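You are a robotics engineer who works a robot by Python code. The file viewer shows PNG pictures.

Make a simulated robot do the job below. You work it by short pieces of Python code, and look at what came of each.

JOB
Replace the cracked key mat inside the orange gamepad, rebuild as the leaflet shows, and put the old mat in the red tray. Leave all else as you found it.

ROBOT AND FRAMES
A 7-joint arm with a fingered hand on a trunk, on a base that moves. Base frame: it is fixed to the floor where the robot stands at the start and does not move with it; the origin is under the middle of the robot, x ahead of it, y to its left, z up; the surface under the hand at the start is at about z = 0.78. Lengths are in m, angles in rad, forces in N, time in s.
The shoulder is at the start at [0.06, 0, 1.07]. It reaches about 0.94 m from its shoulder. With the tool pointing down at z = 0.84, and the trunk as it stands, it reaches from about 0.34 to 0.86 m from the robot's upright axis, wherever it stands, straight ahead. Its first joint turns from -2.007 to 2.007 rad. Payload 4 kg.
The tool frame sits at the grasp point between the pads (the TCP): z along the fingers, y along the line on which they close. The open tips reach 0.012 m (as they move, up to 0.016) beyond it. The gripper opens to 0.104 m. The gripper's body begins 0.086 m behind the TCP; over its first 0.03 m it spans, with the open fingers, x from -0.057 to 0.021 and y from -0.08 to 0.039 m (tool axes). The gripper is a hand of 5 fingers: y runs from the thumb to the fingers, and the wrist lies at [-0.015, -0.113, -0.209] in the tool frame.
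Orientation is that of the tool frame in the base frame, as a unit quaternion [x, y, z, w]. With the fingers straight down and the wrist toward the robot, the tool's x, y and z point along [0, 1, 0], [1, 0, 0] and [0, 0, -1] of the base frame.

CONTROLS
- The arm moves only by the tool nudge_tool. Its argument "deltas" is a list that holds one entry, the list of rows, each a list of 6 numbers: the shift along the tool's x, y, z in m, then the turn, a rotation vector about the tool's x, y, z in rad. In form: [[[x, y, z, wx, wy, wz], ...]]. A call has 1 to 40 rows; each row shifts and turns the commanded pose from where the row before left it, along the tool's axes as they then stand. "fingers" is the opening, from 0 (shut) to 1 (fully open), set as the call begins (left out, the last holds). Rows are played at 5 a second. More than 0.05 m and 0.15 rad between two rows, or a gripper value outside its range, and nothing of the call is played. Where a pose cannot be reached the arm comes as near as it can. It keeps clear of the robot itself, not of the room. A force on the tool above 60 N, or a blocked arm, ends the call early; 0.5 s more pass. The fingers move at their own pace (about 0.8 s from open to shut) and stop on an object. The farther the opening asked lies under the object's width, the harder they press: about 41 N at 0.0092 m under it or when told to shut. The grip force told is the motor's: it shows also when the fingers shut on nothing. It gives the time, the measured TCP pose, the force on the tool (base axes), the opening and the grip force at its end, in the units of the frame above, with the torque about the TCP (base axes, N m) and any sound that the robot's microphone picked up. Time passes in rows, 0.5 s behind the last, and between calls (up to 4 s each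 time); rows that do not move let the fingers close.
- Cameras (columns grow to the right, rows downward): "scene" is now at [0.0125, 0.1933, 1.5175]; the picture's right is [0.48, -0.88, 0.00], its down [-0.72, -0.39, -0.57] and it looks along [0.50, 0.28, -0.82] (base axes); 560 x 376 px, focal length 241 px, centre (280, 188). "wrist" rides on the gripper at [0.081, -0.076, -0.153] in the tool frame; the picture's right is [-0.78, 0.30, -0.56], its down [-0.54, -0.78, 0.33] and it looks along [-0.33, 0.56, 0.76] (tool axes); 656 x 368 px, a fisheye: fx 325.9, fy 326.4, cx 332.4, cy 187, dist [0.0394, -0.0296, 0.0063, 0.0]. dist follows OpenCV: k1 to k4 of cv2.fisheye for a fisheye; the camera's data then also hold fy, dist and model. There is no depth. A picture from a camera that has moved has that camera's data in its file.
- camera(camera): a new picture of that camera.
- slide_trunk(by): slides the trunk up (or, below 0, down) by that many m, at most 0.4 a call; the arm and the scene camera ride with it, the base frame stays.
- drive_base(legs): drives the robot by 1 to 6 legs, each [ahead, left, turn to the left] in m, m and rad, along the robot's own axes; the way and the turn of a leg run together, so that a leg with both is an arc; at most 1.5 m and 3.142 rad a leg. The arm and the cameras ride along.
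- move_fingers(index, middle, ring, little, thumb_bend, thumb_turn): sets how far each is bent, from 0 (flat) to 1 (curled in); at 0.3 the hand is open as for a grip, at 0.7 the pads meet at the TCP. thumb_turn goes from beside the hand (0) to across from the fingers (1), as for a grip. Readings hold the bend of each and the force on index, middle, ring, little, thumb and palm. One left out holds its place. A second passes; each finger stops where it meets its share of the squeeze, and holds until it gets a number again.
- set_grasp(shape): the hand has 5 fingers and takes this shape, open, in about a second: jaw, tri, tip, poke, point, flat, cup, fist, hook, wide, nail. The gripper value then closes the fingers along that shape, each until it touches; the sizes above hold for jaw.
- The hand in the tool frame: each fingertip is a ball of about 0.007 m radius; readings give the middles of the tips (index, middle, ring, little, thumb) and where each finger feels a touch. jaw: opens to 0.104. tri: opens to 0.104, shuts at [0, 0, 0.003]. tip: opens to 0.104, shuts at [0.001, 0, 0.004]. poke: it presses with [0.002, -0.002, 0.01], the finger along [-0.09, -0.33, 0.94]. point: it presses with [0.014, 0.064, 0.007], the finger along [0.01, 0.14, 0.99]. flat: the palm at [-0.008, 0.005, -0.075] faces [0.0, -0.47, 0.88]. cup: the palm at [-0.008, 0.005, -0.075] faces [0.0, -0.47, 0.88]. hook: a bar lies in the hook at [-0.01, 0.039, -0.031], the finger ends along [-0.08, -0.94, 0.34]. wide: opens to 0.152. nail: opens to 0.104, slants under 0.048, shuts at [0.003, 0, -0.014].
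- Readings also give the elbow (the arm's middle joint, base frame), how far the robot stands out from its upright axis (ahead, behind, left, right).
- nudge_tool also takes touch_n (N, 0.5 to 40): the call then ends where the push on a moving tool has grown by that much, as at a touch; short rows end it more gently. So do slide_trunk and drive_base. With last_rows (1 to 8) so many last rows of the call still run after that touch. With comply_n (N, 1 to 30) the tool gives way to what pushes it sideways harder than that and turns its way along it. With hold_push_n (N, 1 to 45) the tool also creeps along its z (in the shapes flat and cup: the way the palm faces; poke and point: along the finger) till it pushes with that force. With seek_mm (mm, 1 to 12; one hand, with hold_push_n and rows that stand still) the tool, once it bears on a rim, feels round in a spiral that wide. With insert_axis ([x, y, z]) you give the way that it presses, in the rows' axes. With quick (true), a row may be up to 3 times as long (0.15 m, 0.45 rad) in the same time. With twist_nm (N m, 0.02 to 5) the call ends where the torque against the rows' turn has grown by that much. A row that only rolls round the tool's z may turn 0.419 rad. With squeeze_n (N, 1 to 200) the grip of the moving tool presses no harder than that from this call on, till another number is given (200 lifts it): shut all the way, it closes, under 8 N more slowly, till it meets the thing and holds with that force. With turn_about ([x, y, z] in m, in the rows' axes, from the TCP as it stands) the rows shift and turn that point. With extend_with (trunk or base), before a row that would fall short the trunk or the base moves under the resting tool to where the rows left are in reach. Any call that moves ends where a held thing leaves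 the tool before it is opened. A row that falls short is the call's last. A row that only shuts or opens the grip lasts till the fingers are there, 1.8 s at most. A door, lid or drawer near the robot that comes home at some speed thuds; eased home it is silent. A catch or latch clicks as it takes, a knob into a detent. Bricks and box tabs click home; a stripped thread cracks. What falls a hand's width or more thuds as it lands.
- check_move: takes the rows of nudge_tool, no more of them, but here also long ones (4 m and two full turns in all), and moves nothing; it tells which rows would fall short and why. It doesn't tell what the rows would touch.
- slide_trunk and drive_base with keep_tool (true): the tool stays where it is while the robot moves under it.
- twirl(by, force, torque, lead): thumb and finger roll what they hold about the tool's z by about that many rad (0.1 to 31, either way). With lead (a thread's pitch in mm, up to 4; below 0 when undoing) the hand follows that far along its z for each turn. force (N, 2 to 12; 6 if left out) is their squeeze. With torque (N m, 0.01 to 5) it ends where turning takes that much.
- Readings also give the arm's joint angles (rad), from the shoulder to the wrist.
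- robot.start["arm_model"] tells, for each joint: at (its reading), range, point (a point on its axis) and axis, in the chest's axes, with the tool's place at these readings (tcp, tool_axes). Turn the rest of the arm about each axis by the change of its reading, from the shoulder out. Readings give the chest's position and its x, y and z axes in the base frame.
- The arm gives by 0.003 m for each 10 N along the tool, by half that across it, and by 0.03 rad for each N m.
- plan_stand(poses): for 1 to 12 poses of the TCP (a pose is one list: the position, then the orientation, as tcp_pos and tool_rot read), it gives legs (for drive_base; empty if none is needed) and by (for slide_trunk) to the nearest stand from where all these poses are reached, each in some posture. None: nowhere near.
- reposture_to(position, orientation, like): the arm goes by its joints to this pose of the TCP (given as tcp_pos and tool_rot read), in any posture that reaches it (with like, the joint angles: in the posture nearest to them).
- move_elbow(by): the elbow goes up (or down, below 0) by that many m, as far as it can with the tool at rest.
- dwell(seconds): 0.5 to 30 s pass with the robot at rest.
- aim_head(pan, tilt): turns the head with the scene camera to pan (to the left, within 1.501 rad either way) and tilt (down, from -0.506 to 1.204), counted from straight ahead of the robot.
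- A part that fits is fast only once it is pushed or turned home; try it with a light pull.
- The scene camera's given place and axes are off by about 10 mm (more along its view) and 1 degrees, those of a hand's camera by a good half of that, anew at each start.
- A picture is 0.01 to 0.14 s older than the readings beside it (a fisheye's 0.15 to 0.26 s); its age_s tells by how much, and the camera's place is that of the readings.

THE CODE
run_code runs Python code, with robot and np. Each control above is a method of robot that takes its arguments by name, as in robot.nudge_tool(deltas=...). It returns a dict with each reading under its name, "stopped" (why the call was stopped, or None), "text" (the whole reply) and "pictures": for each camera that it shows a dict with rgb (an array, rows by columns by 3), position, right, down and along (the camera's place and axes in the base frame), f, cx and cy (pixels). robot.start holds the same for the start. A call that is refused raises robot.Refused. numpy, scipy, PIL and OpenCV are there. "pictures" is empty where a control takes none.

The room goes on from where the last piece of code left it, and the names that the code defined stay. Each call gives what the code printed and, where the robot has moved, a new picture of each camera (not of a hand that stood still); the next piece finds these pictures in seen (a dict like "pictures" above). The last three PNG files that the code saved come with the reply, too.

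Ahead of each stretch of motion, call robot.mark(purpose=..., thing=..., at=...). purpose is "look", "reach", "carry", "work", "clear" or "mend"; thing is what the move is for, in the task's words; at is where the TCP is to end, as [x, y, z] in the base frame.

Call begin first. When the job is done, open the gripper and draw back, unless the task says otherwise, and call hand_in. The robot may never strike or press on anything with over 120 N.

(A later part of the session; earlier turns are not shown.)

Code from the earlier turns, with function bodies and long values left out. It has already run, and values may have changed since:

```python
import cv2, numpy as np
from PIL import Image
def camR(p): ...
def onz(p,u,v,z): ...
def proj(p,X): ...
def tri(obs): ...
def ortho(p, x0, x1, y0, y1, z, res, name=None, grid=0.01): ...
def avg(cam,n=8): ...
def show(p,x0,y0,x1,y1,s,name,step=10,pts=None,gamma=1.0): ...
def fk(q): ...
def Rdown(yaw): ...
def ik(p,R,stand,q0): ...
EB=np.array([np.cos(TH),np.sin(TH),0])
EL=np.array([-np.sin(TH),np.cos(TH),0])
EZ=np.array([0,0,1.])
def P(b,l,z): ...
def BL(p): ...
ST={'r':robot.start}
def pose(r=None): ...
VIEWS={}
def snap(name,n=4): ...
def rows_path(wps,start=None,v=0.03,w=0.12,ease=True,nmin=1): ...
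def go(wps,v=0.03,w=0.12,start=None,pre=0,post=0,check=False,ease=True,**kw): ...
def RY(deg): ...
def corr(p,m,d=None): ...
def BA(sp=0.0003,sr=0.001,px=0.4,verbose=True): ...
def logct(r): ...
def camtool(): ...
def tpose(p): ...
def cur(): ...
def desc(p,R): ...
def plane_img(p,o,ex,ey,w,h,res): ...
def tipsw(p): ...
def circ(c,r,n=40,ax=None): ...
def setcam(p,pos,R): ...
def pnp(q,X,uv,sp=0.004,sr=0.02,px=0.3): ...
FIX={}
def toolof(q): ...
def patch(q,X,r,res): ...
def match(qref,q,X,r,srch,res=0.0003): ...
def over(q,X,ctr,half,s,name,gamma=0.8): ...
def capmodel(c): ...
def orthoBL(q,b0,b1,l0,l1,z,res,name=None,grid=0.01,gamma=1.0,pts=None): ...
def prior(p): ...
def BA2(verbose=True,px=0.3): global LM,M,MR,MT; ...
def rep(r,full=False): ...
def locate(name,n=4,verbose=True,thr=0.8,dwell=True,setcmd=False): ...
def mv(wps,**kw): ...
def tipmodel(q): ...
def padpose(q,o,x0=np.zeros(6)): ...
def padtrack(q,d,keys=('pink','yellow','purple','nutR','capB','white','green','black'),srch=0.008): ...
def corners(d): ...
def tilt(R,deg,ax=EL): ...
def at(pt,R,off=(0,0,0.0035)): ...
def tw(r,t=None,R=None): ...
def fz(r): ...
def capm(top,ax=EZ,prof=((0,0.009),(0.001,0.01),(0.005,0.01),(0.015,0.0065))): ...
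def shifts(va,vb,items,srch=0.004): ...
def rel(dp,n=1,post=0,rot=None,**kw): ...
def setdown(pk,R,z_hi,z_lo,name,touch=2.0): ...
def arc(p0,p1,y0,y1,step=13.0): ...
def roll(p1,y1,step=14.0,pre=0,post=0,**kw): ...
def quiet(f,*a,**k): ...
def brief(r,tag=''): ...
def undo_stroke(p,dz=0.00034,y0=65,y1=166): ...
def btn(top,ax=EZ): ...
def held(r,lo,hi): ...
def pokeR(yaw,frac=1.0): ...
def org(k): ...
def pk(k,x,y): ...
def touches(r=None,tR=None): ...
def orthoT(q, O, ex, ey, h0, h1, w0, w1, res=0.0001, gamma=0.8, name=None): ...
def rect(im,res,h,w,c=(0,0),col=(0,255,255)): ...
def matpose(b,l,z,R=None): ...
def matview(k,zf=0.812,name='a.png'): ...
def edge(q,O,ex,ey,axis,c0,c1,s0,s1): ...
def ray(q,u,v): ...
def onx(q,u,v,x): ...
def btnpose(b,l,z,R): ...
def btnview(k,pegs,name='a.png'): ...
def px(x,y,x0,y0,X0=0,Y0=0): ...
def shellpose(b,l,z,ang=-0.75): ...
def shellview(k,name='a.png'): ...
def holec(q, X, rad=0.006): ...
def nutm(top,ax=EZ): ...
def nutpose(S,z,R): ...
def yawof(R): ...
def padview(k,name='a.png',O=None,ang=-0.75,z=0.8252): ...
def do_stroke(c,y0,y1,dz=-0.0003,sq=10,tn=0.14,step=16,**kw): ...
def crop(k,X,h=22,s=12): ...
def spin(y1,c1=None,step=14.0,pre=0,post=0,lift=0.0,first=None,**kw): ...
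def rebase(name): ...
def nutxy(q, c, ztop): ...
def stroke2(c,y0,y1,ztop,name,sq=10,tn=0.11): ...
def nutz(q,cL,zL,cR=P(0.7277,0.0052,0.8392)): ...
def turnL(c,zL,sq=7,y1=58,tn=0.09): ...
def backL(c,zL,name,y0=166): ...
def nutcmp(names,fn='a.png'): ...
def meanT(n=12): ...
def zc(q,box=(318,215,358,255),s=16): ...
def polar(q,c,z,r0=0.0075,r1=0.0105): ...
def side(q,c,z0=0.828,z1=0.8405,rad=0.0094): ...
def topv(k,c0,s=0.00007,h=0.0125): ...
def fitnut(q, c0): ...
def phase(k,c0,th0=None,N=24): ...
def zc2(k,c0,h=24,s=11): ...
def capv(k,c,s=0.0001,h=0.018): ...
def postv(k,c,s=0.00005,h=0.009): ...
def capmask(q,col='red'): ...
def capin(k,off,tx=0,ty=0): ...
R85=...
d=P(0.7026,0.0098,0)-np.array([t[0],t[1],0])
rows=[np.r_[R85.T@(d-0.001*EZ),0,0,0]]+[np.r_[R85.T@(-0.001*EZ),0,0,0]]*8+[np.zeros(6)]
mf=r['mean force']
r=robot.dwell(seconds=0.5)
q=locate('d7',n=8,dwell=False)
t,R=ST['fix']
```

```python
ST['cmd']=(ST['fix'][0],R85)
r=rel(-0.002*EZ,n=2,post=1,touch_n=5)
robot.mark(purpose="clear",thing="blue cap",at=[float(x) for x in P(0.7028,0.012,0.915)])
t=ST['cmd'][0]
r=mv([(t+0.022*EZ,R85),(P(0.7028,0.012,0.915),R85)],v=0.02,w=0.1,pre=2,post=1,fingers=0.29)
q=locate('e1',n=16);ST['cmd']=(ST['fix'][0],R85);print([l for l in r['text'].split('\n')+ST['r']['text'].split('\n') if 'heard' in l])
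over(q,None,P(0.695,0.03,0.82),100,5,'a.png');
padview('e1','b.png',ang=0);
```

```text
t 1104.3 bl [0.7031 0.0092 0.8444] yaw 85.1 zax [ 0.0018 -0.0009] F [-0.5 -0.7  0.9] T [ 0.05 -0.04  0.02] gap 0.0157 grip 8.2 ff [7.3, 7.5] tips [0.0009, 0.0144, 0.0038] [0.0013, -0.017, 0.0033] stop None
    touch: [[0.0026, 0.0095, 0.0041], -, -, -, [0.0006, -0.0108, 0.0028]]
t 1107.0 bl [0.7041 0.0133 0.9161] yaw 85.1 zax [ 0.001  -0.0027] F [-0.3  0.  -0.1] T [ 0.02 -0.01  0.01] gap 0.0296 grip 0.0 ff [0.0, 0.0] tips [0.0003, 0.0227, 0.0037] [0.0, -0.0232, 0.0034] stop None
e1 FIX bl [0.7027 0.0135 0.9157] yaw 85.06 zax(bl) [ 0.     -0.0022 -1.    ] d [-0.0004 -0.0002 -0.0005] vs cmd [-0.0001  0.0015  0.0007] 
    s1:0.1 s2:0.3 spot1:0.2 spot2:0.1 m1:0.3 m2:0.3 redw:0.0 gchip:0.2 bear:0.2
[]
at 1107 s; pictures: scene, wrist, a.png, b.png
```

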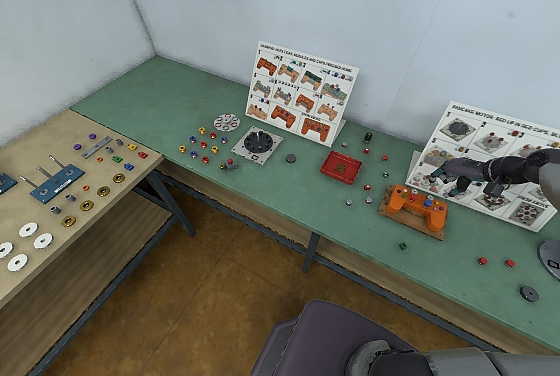

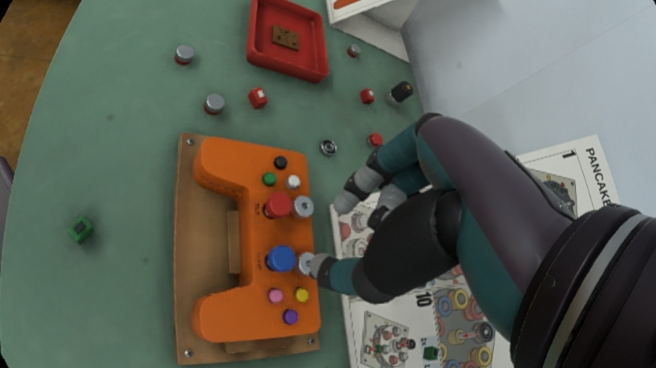

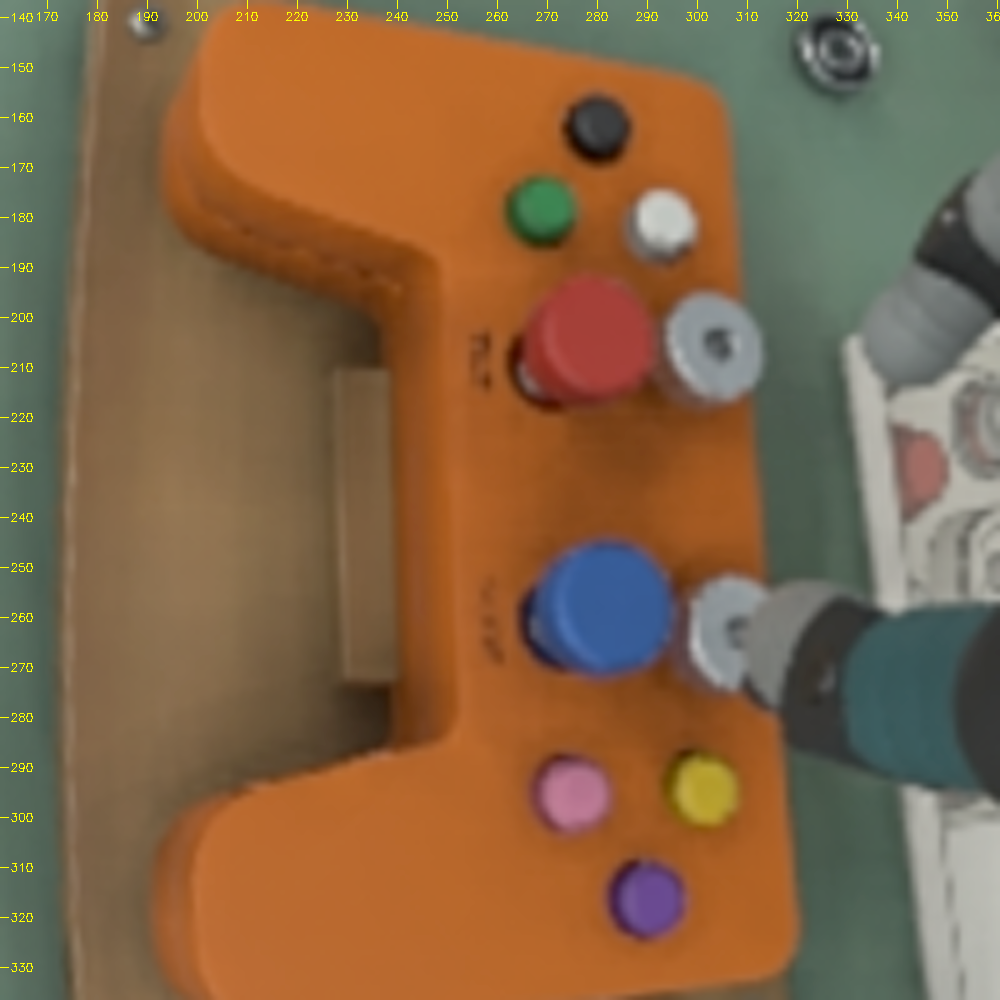

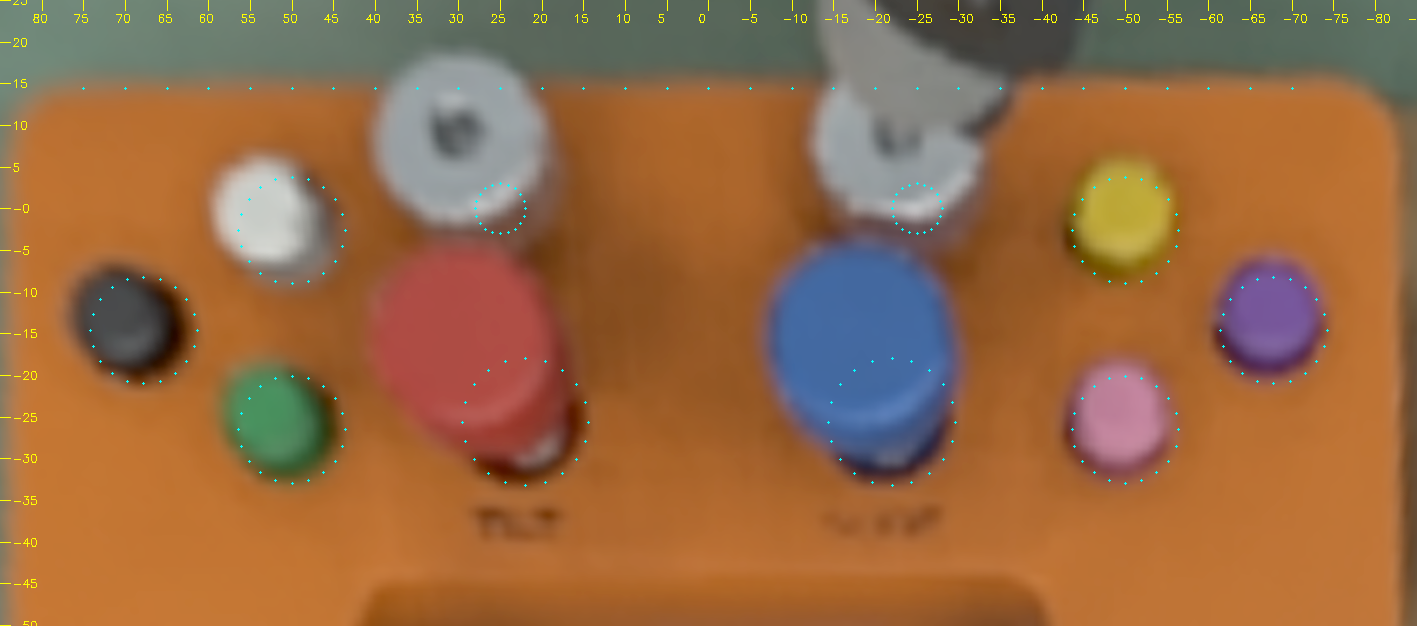

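```python
def whole(k,z=0.8252):
    q=FIX[k];im=orthoT(q,P(0.7268,0.0306,z),EB,EL,-0.125,0.035,-0.105,0.105,res=0.0003,gamma=0.8);cv2.putText(im,k,(5,im.shape[0]-8),0,0.7,(255,255,255),2);return im
Image.fromarray(np.hstack([whole('v4c'),whole('e1')])).save('a.png')
im=Image.fromarray(FIX['c2']['rgb']).crop((490,20,656,150));im.resize((166*8,130*8),Image.LANCZOS).save('b.png')
ims=[]
for k in ['v4c','e1']:
    for c in (P(0.7022,0.0528,0.8455),P(0.7020,0.0092,0.8455)): ims.append(capv(k,c,s=0.0001))
Image.fromarray(np.hstack(ims)).save('c.png')
```

```text
at 1107 s; pictures: a.png, b.png, c.png
```

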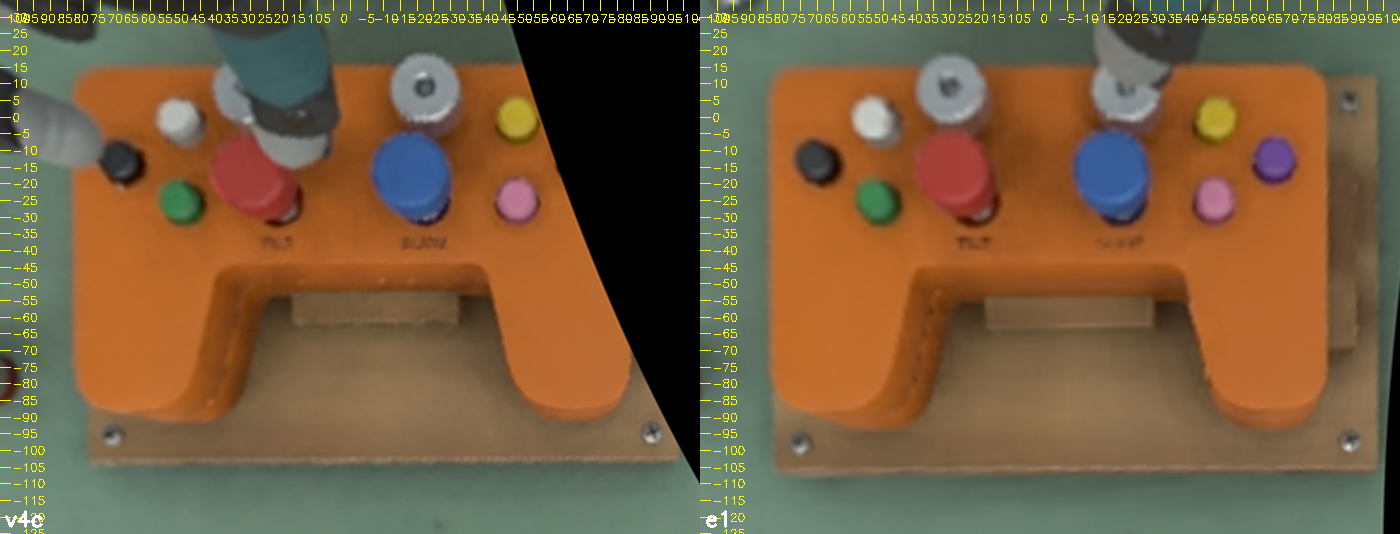

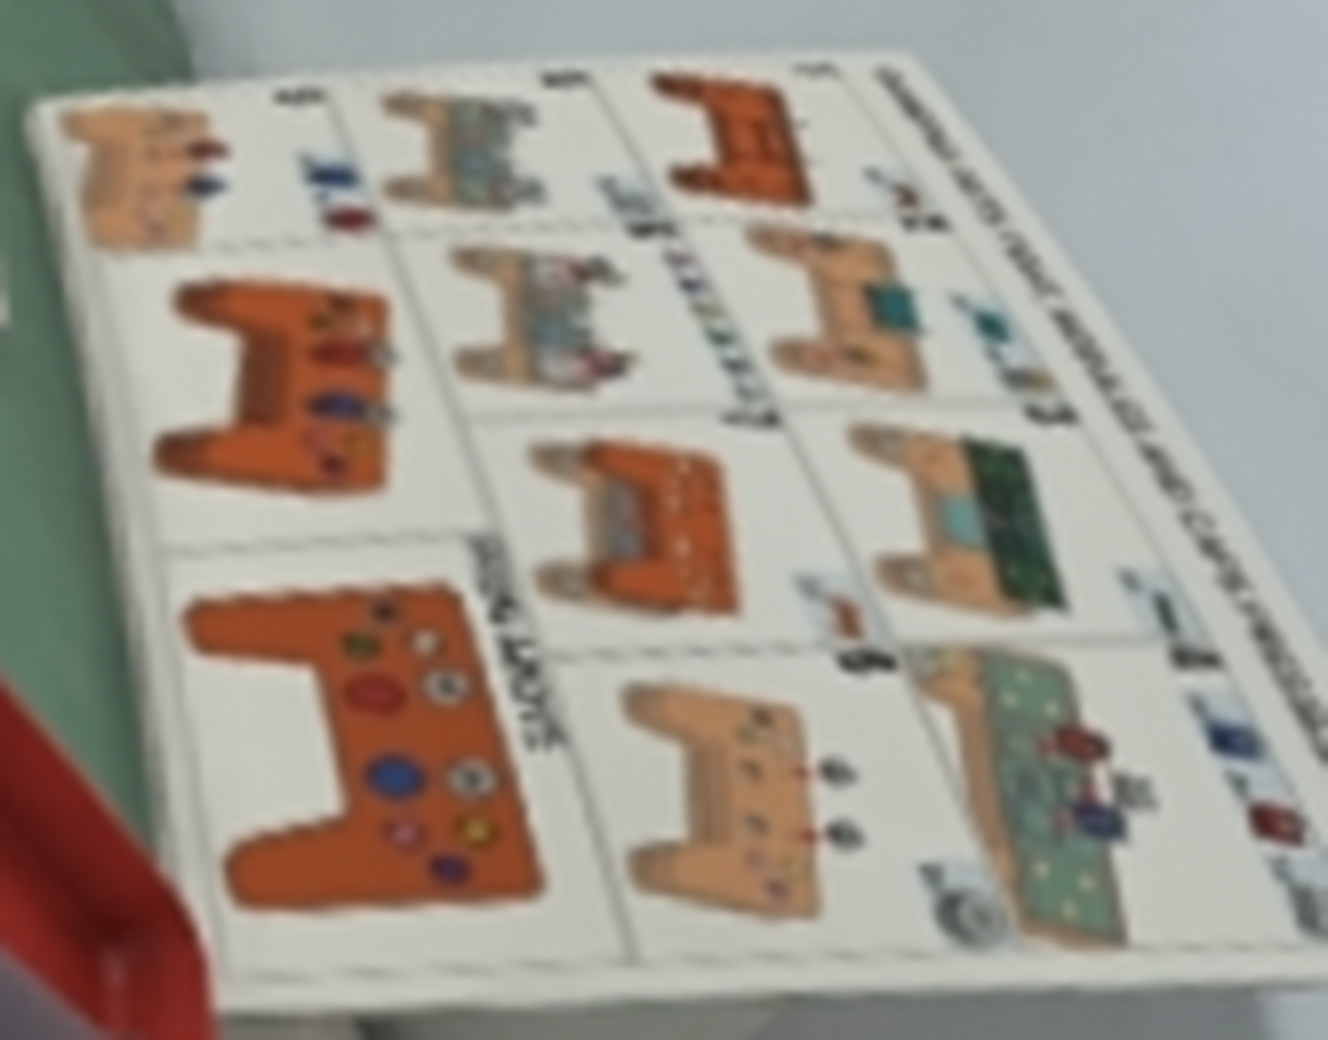

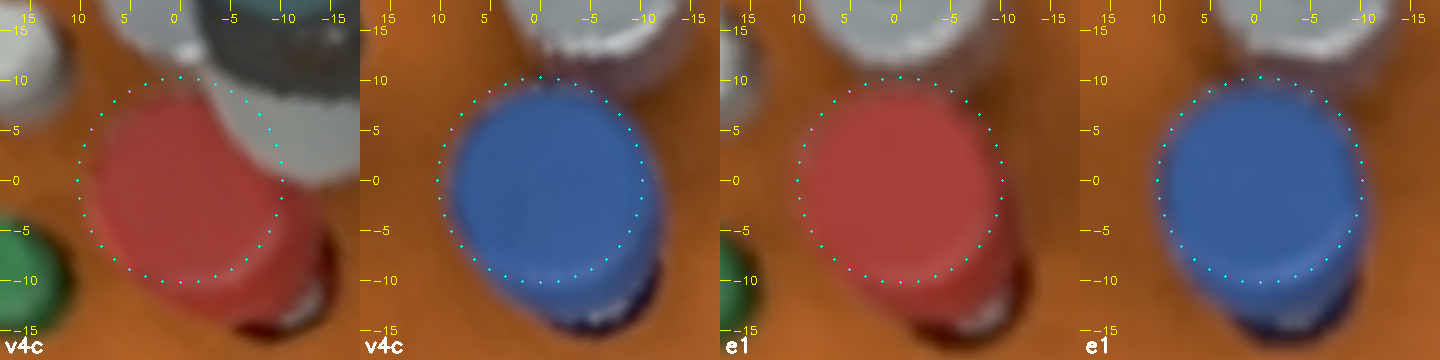

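```python
end=P(0.60,-0.04,1.0)
robot.mark(purpose="clear",thing="gamepad",at=[float(x) for x in end])
wps=[(P(0.68,0.002,0.95),R85),(end,R85)]
mv(wps,v=0.03,check=True)
r=mv(wps,v=0.03,post=1,fingers=1.0)
print([l for l in r['text'].split('\n') if 'heard' in l])
s=avg('scene',8);d=FIX['drive']
print(d['rgb'].shape, s['rgb'].shape)
Image.fromarray(s['rgb']).crop((150,90,560,320)).resize((410*3,230*3),Image.LANCZOS).save('a.png')
print([k for k in VIEWS.keys()][:12])
```

```text
every row is in reach
fingertips at the last pose, as now bent (base frame): [[0.572, 0.216, 0.995], [0.578, 0.189, 1.047], [0.594, 0.184, 1.054], [0.605, 0.182, 1.061], [0.568, 0.171, 0.996]]
t 1109.5 bl [ 0.6016 -0.0415  0.9974] yaw 85.1 zax [ 0.001  -0.0027] F [ 0.4 -0.4  1.2] T [ 0.04 -0.01  0.02] gap 0.0968 grip 0.0 ff [0.0, 0.1] tips [-0.0001, 0.057, 0.0036] [0.0002, -0.0588, 0.002] stop None
[]
(368, 656, 3) (376, 560, 3)
['start', 'drive', 'v3', 'v4', 'v4b', 'v4c', 'r1', 'r2', 'r3', 'r4', 'r5', 'r6']
at 1113 s; pictures: scene, wrist, a.png
```

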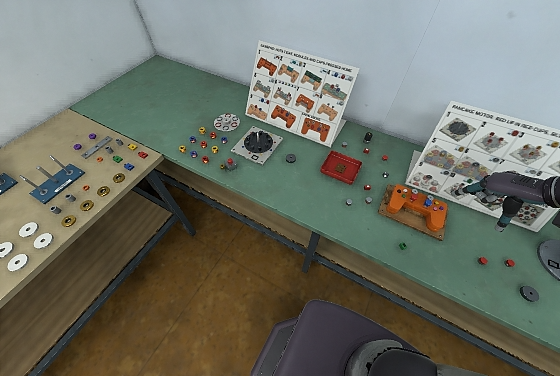

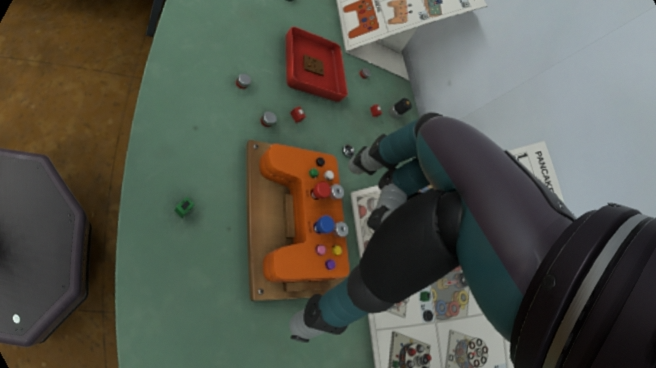

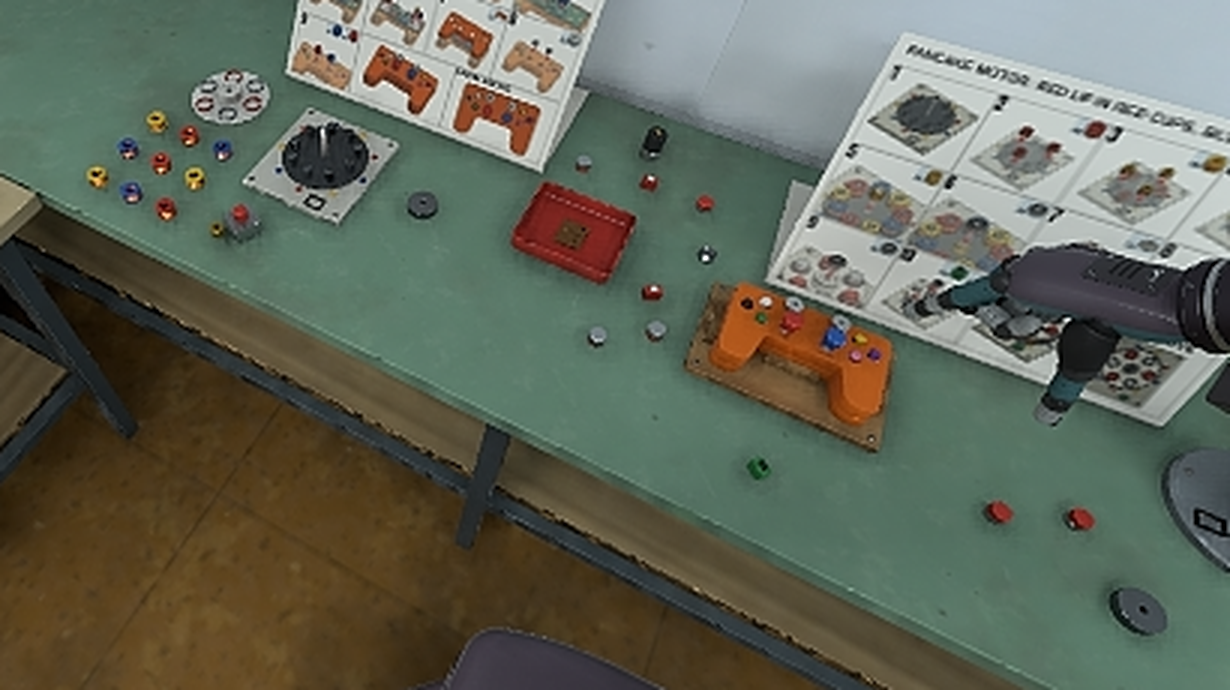

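```python
s0=robot.start['pictures']['scene'];s1=robot.camera(camera='scene')['pictures']['scene'];s1=dict(s1);s1['rgb']=s['rgb']
def bench(q): 
    return orthoT(q,P(0.70,0.15,0.785),EB,EL,-0.22,0.22,-0.52,0.62,res=0.0009,gamma=0.85)
try:
    Image.fromarray(np.vstack([bench(s0),bench(s1)])).save('a.png')
except Exception as e:
    print(e)
q=locate('e2',n=8,dwell=False)
over(q,None,onz(q,314,64,0.785),40,10,'b.png');
```

```text
e2 FIX bl [ 0.6012 -0.0409  0.9983] yaw 85.07 zax(bl) [ 0.0007 -0.0014 -1.    ] d [-0.0002  0.0008  0.0002] vs cmd [ 0.0012 -0.0009 -0.0017] 
    s1:0.1 s2:0.2 spot1:0.1 spot2:0.1 m1:0.4 m2:0.1 redw:0.1
at 1120 s; pictures: a.png, b.png
```

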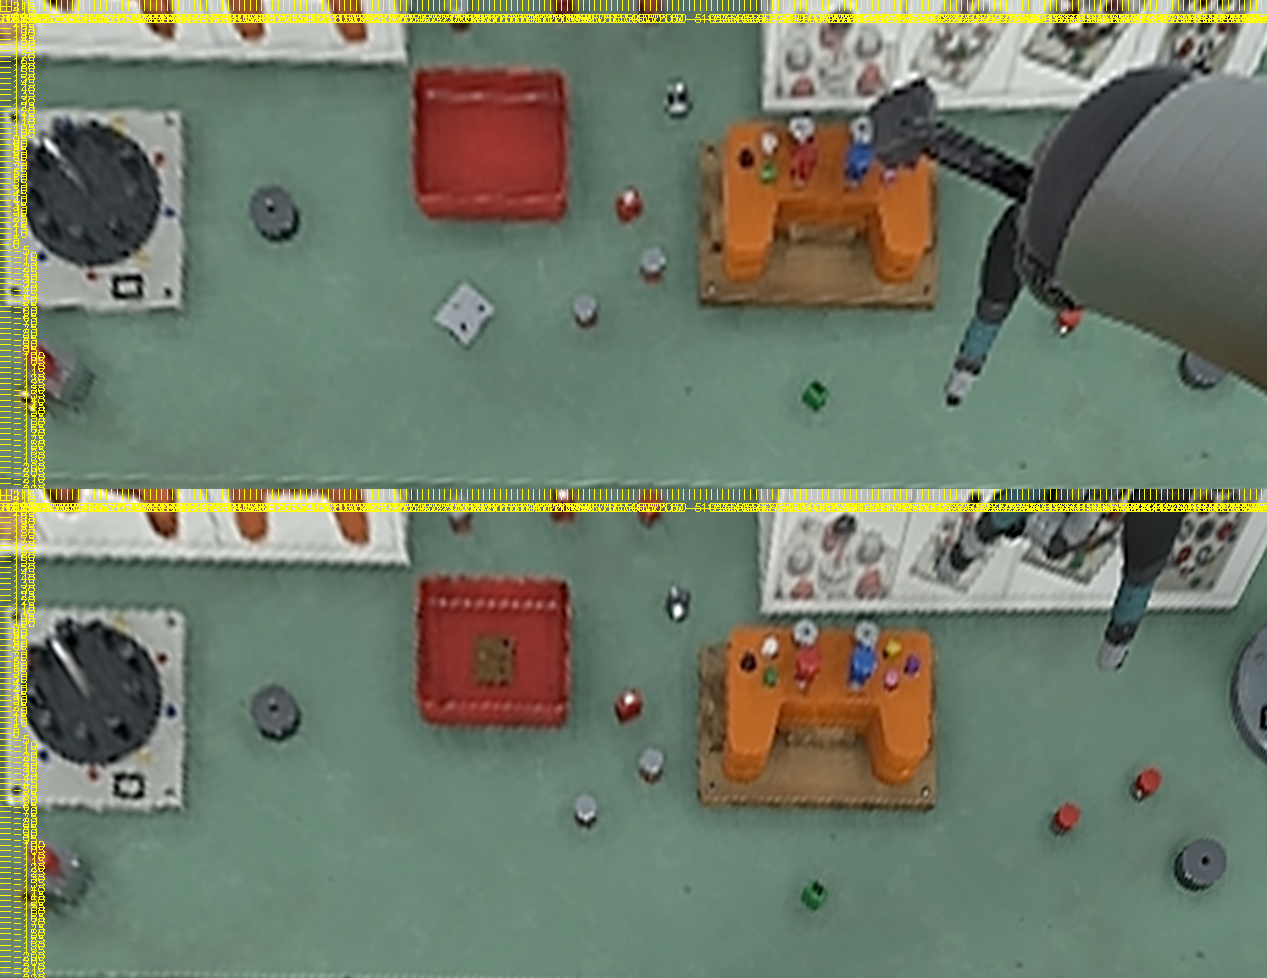

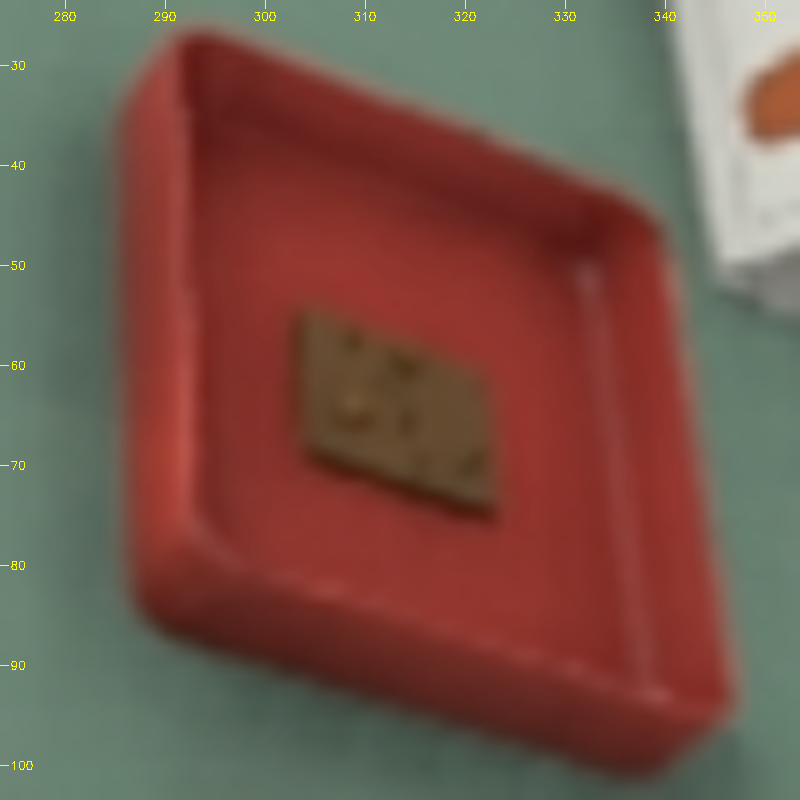

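Request:
hand_in()

```text
Handed in.
```

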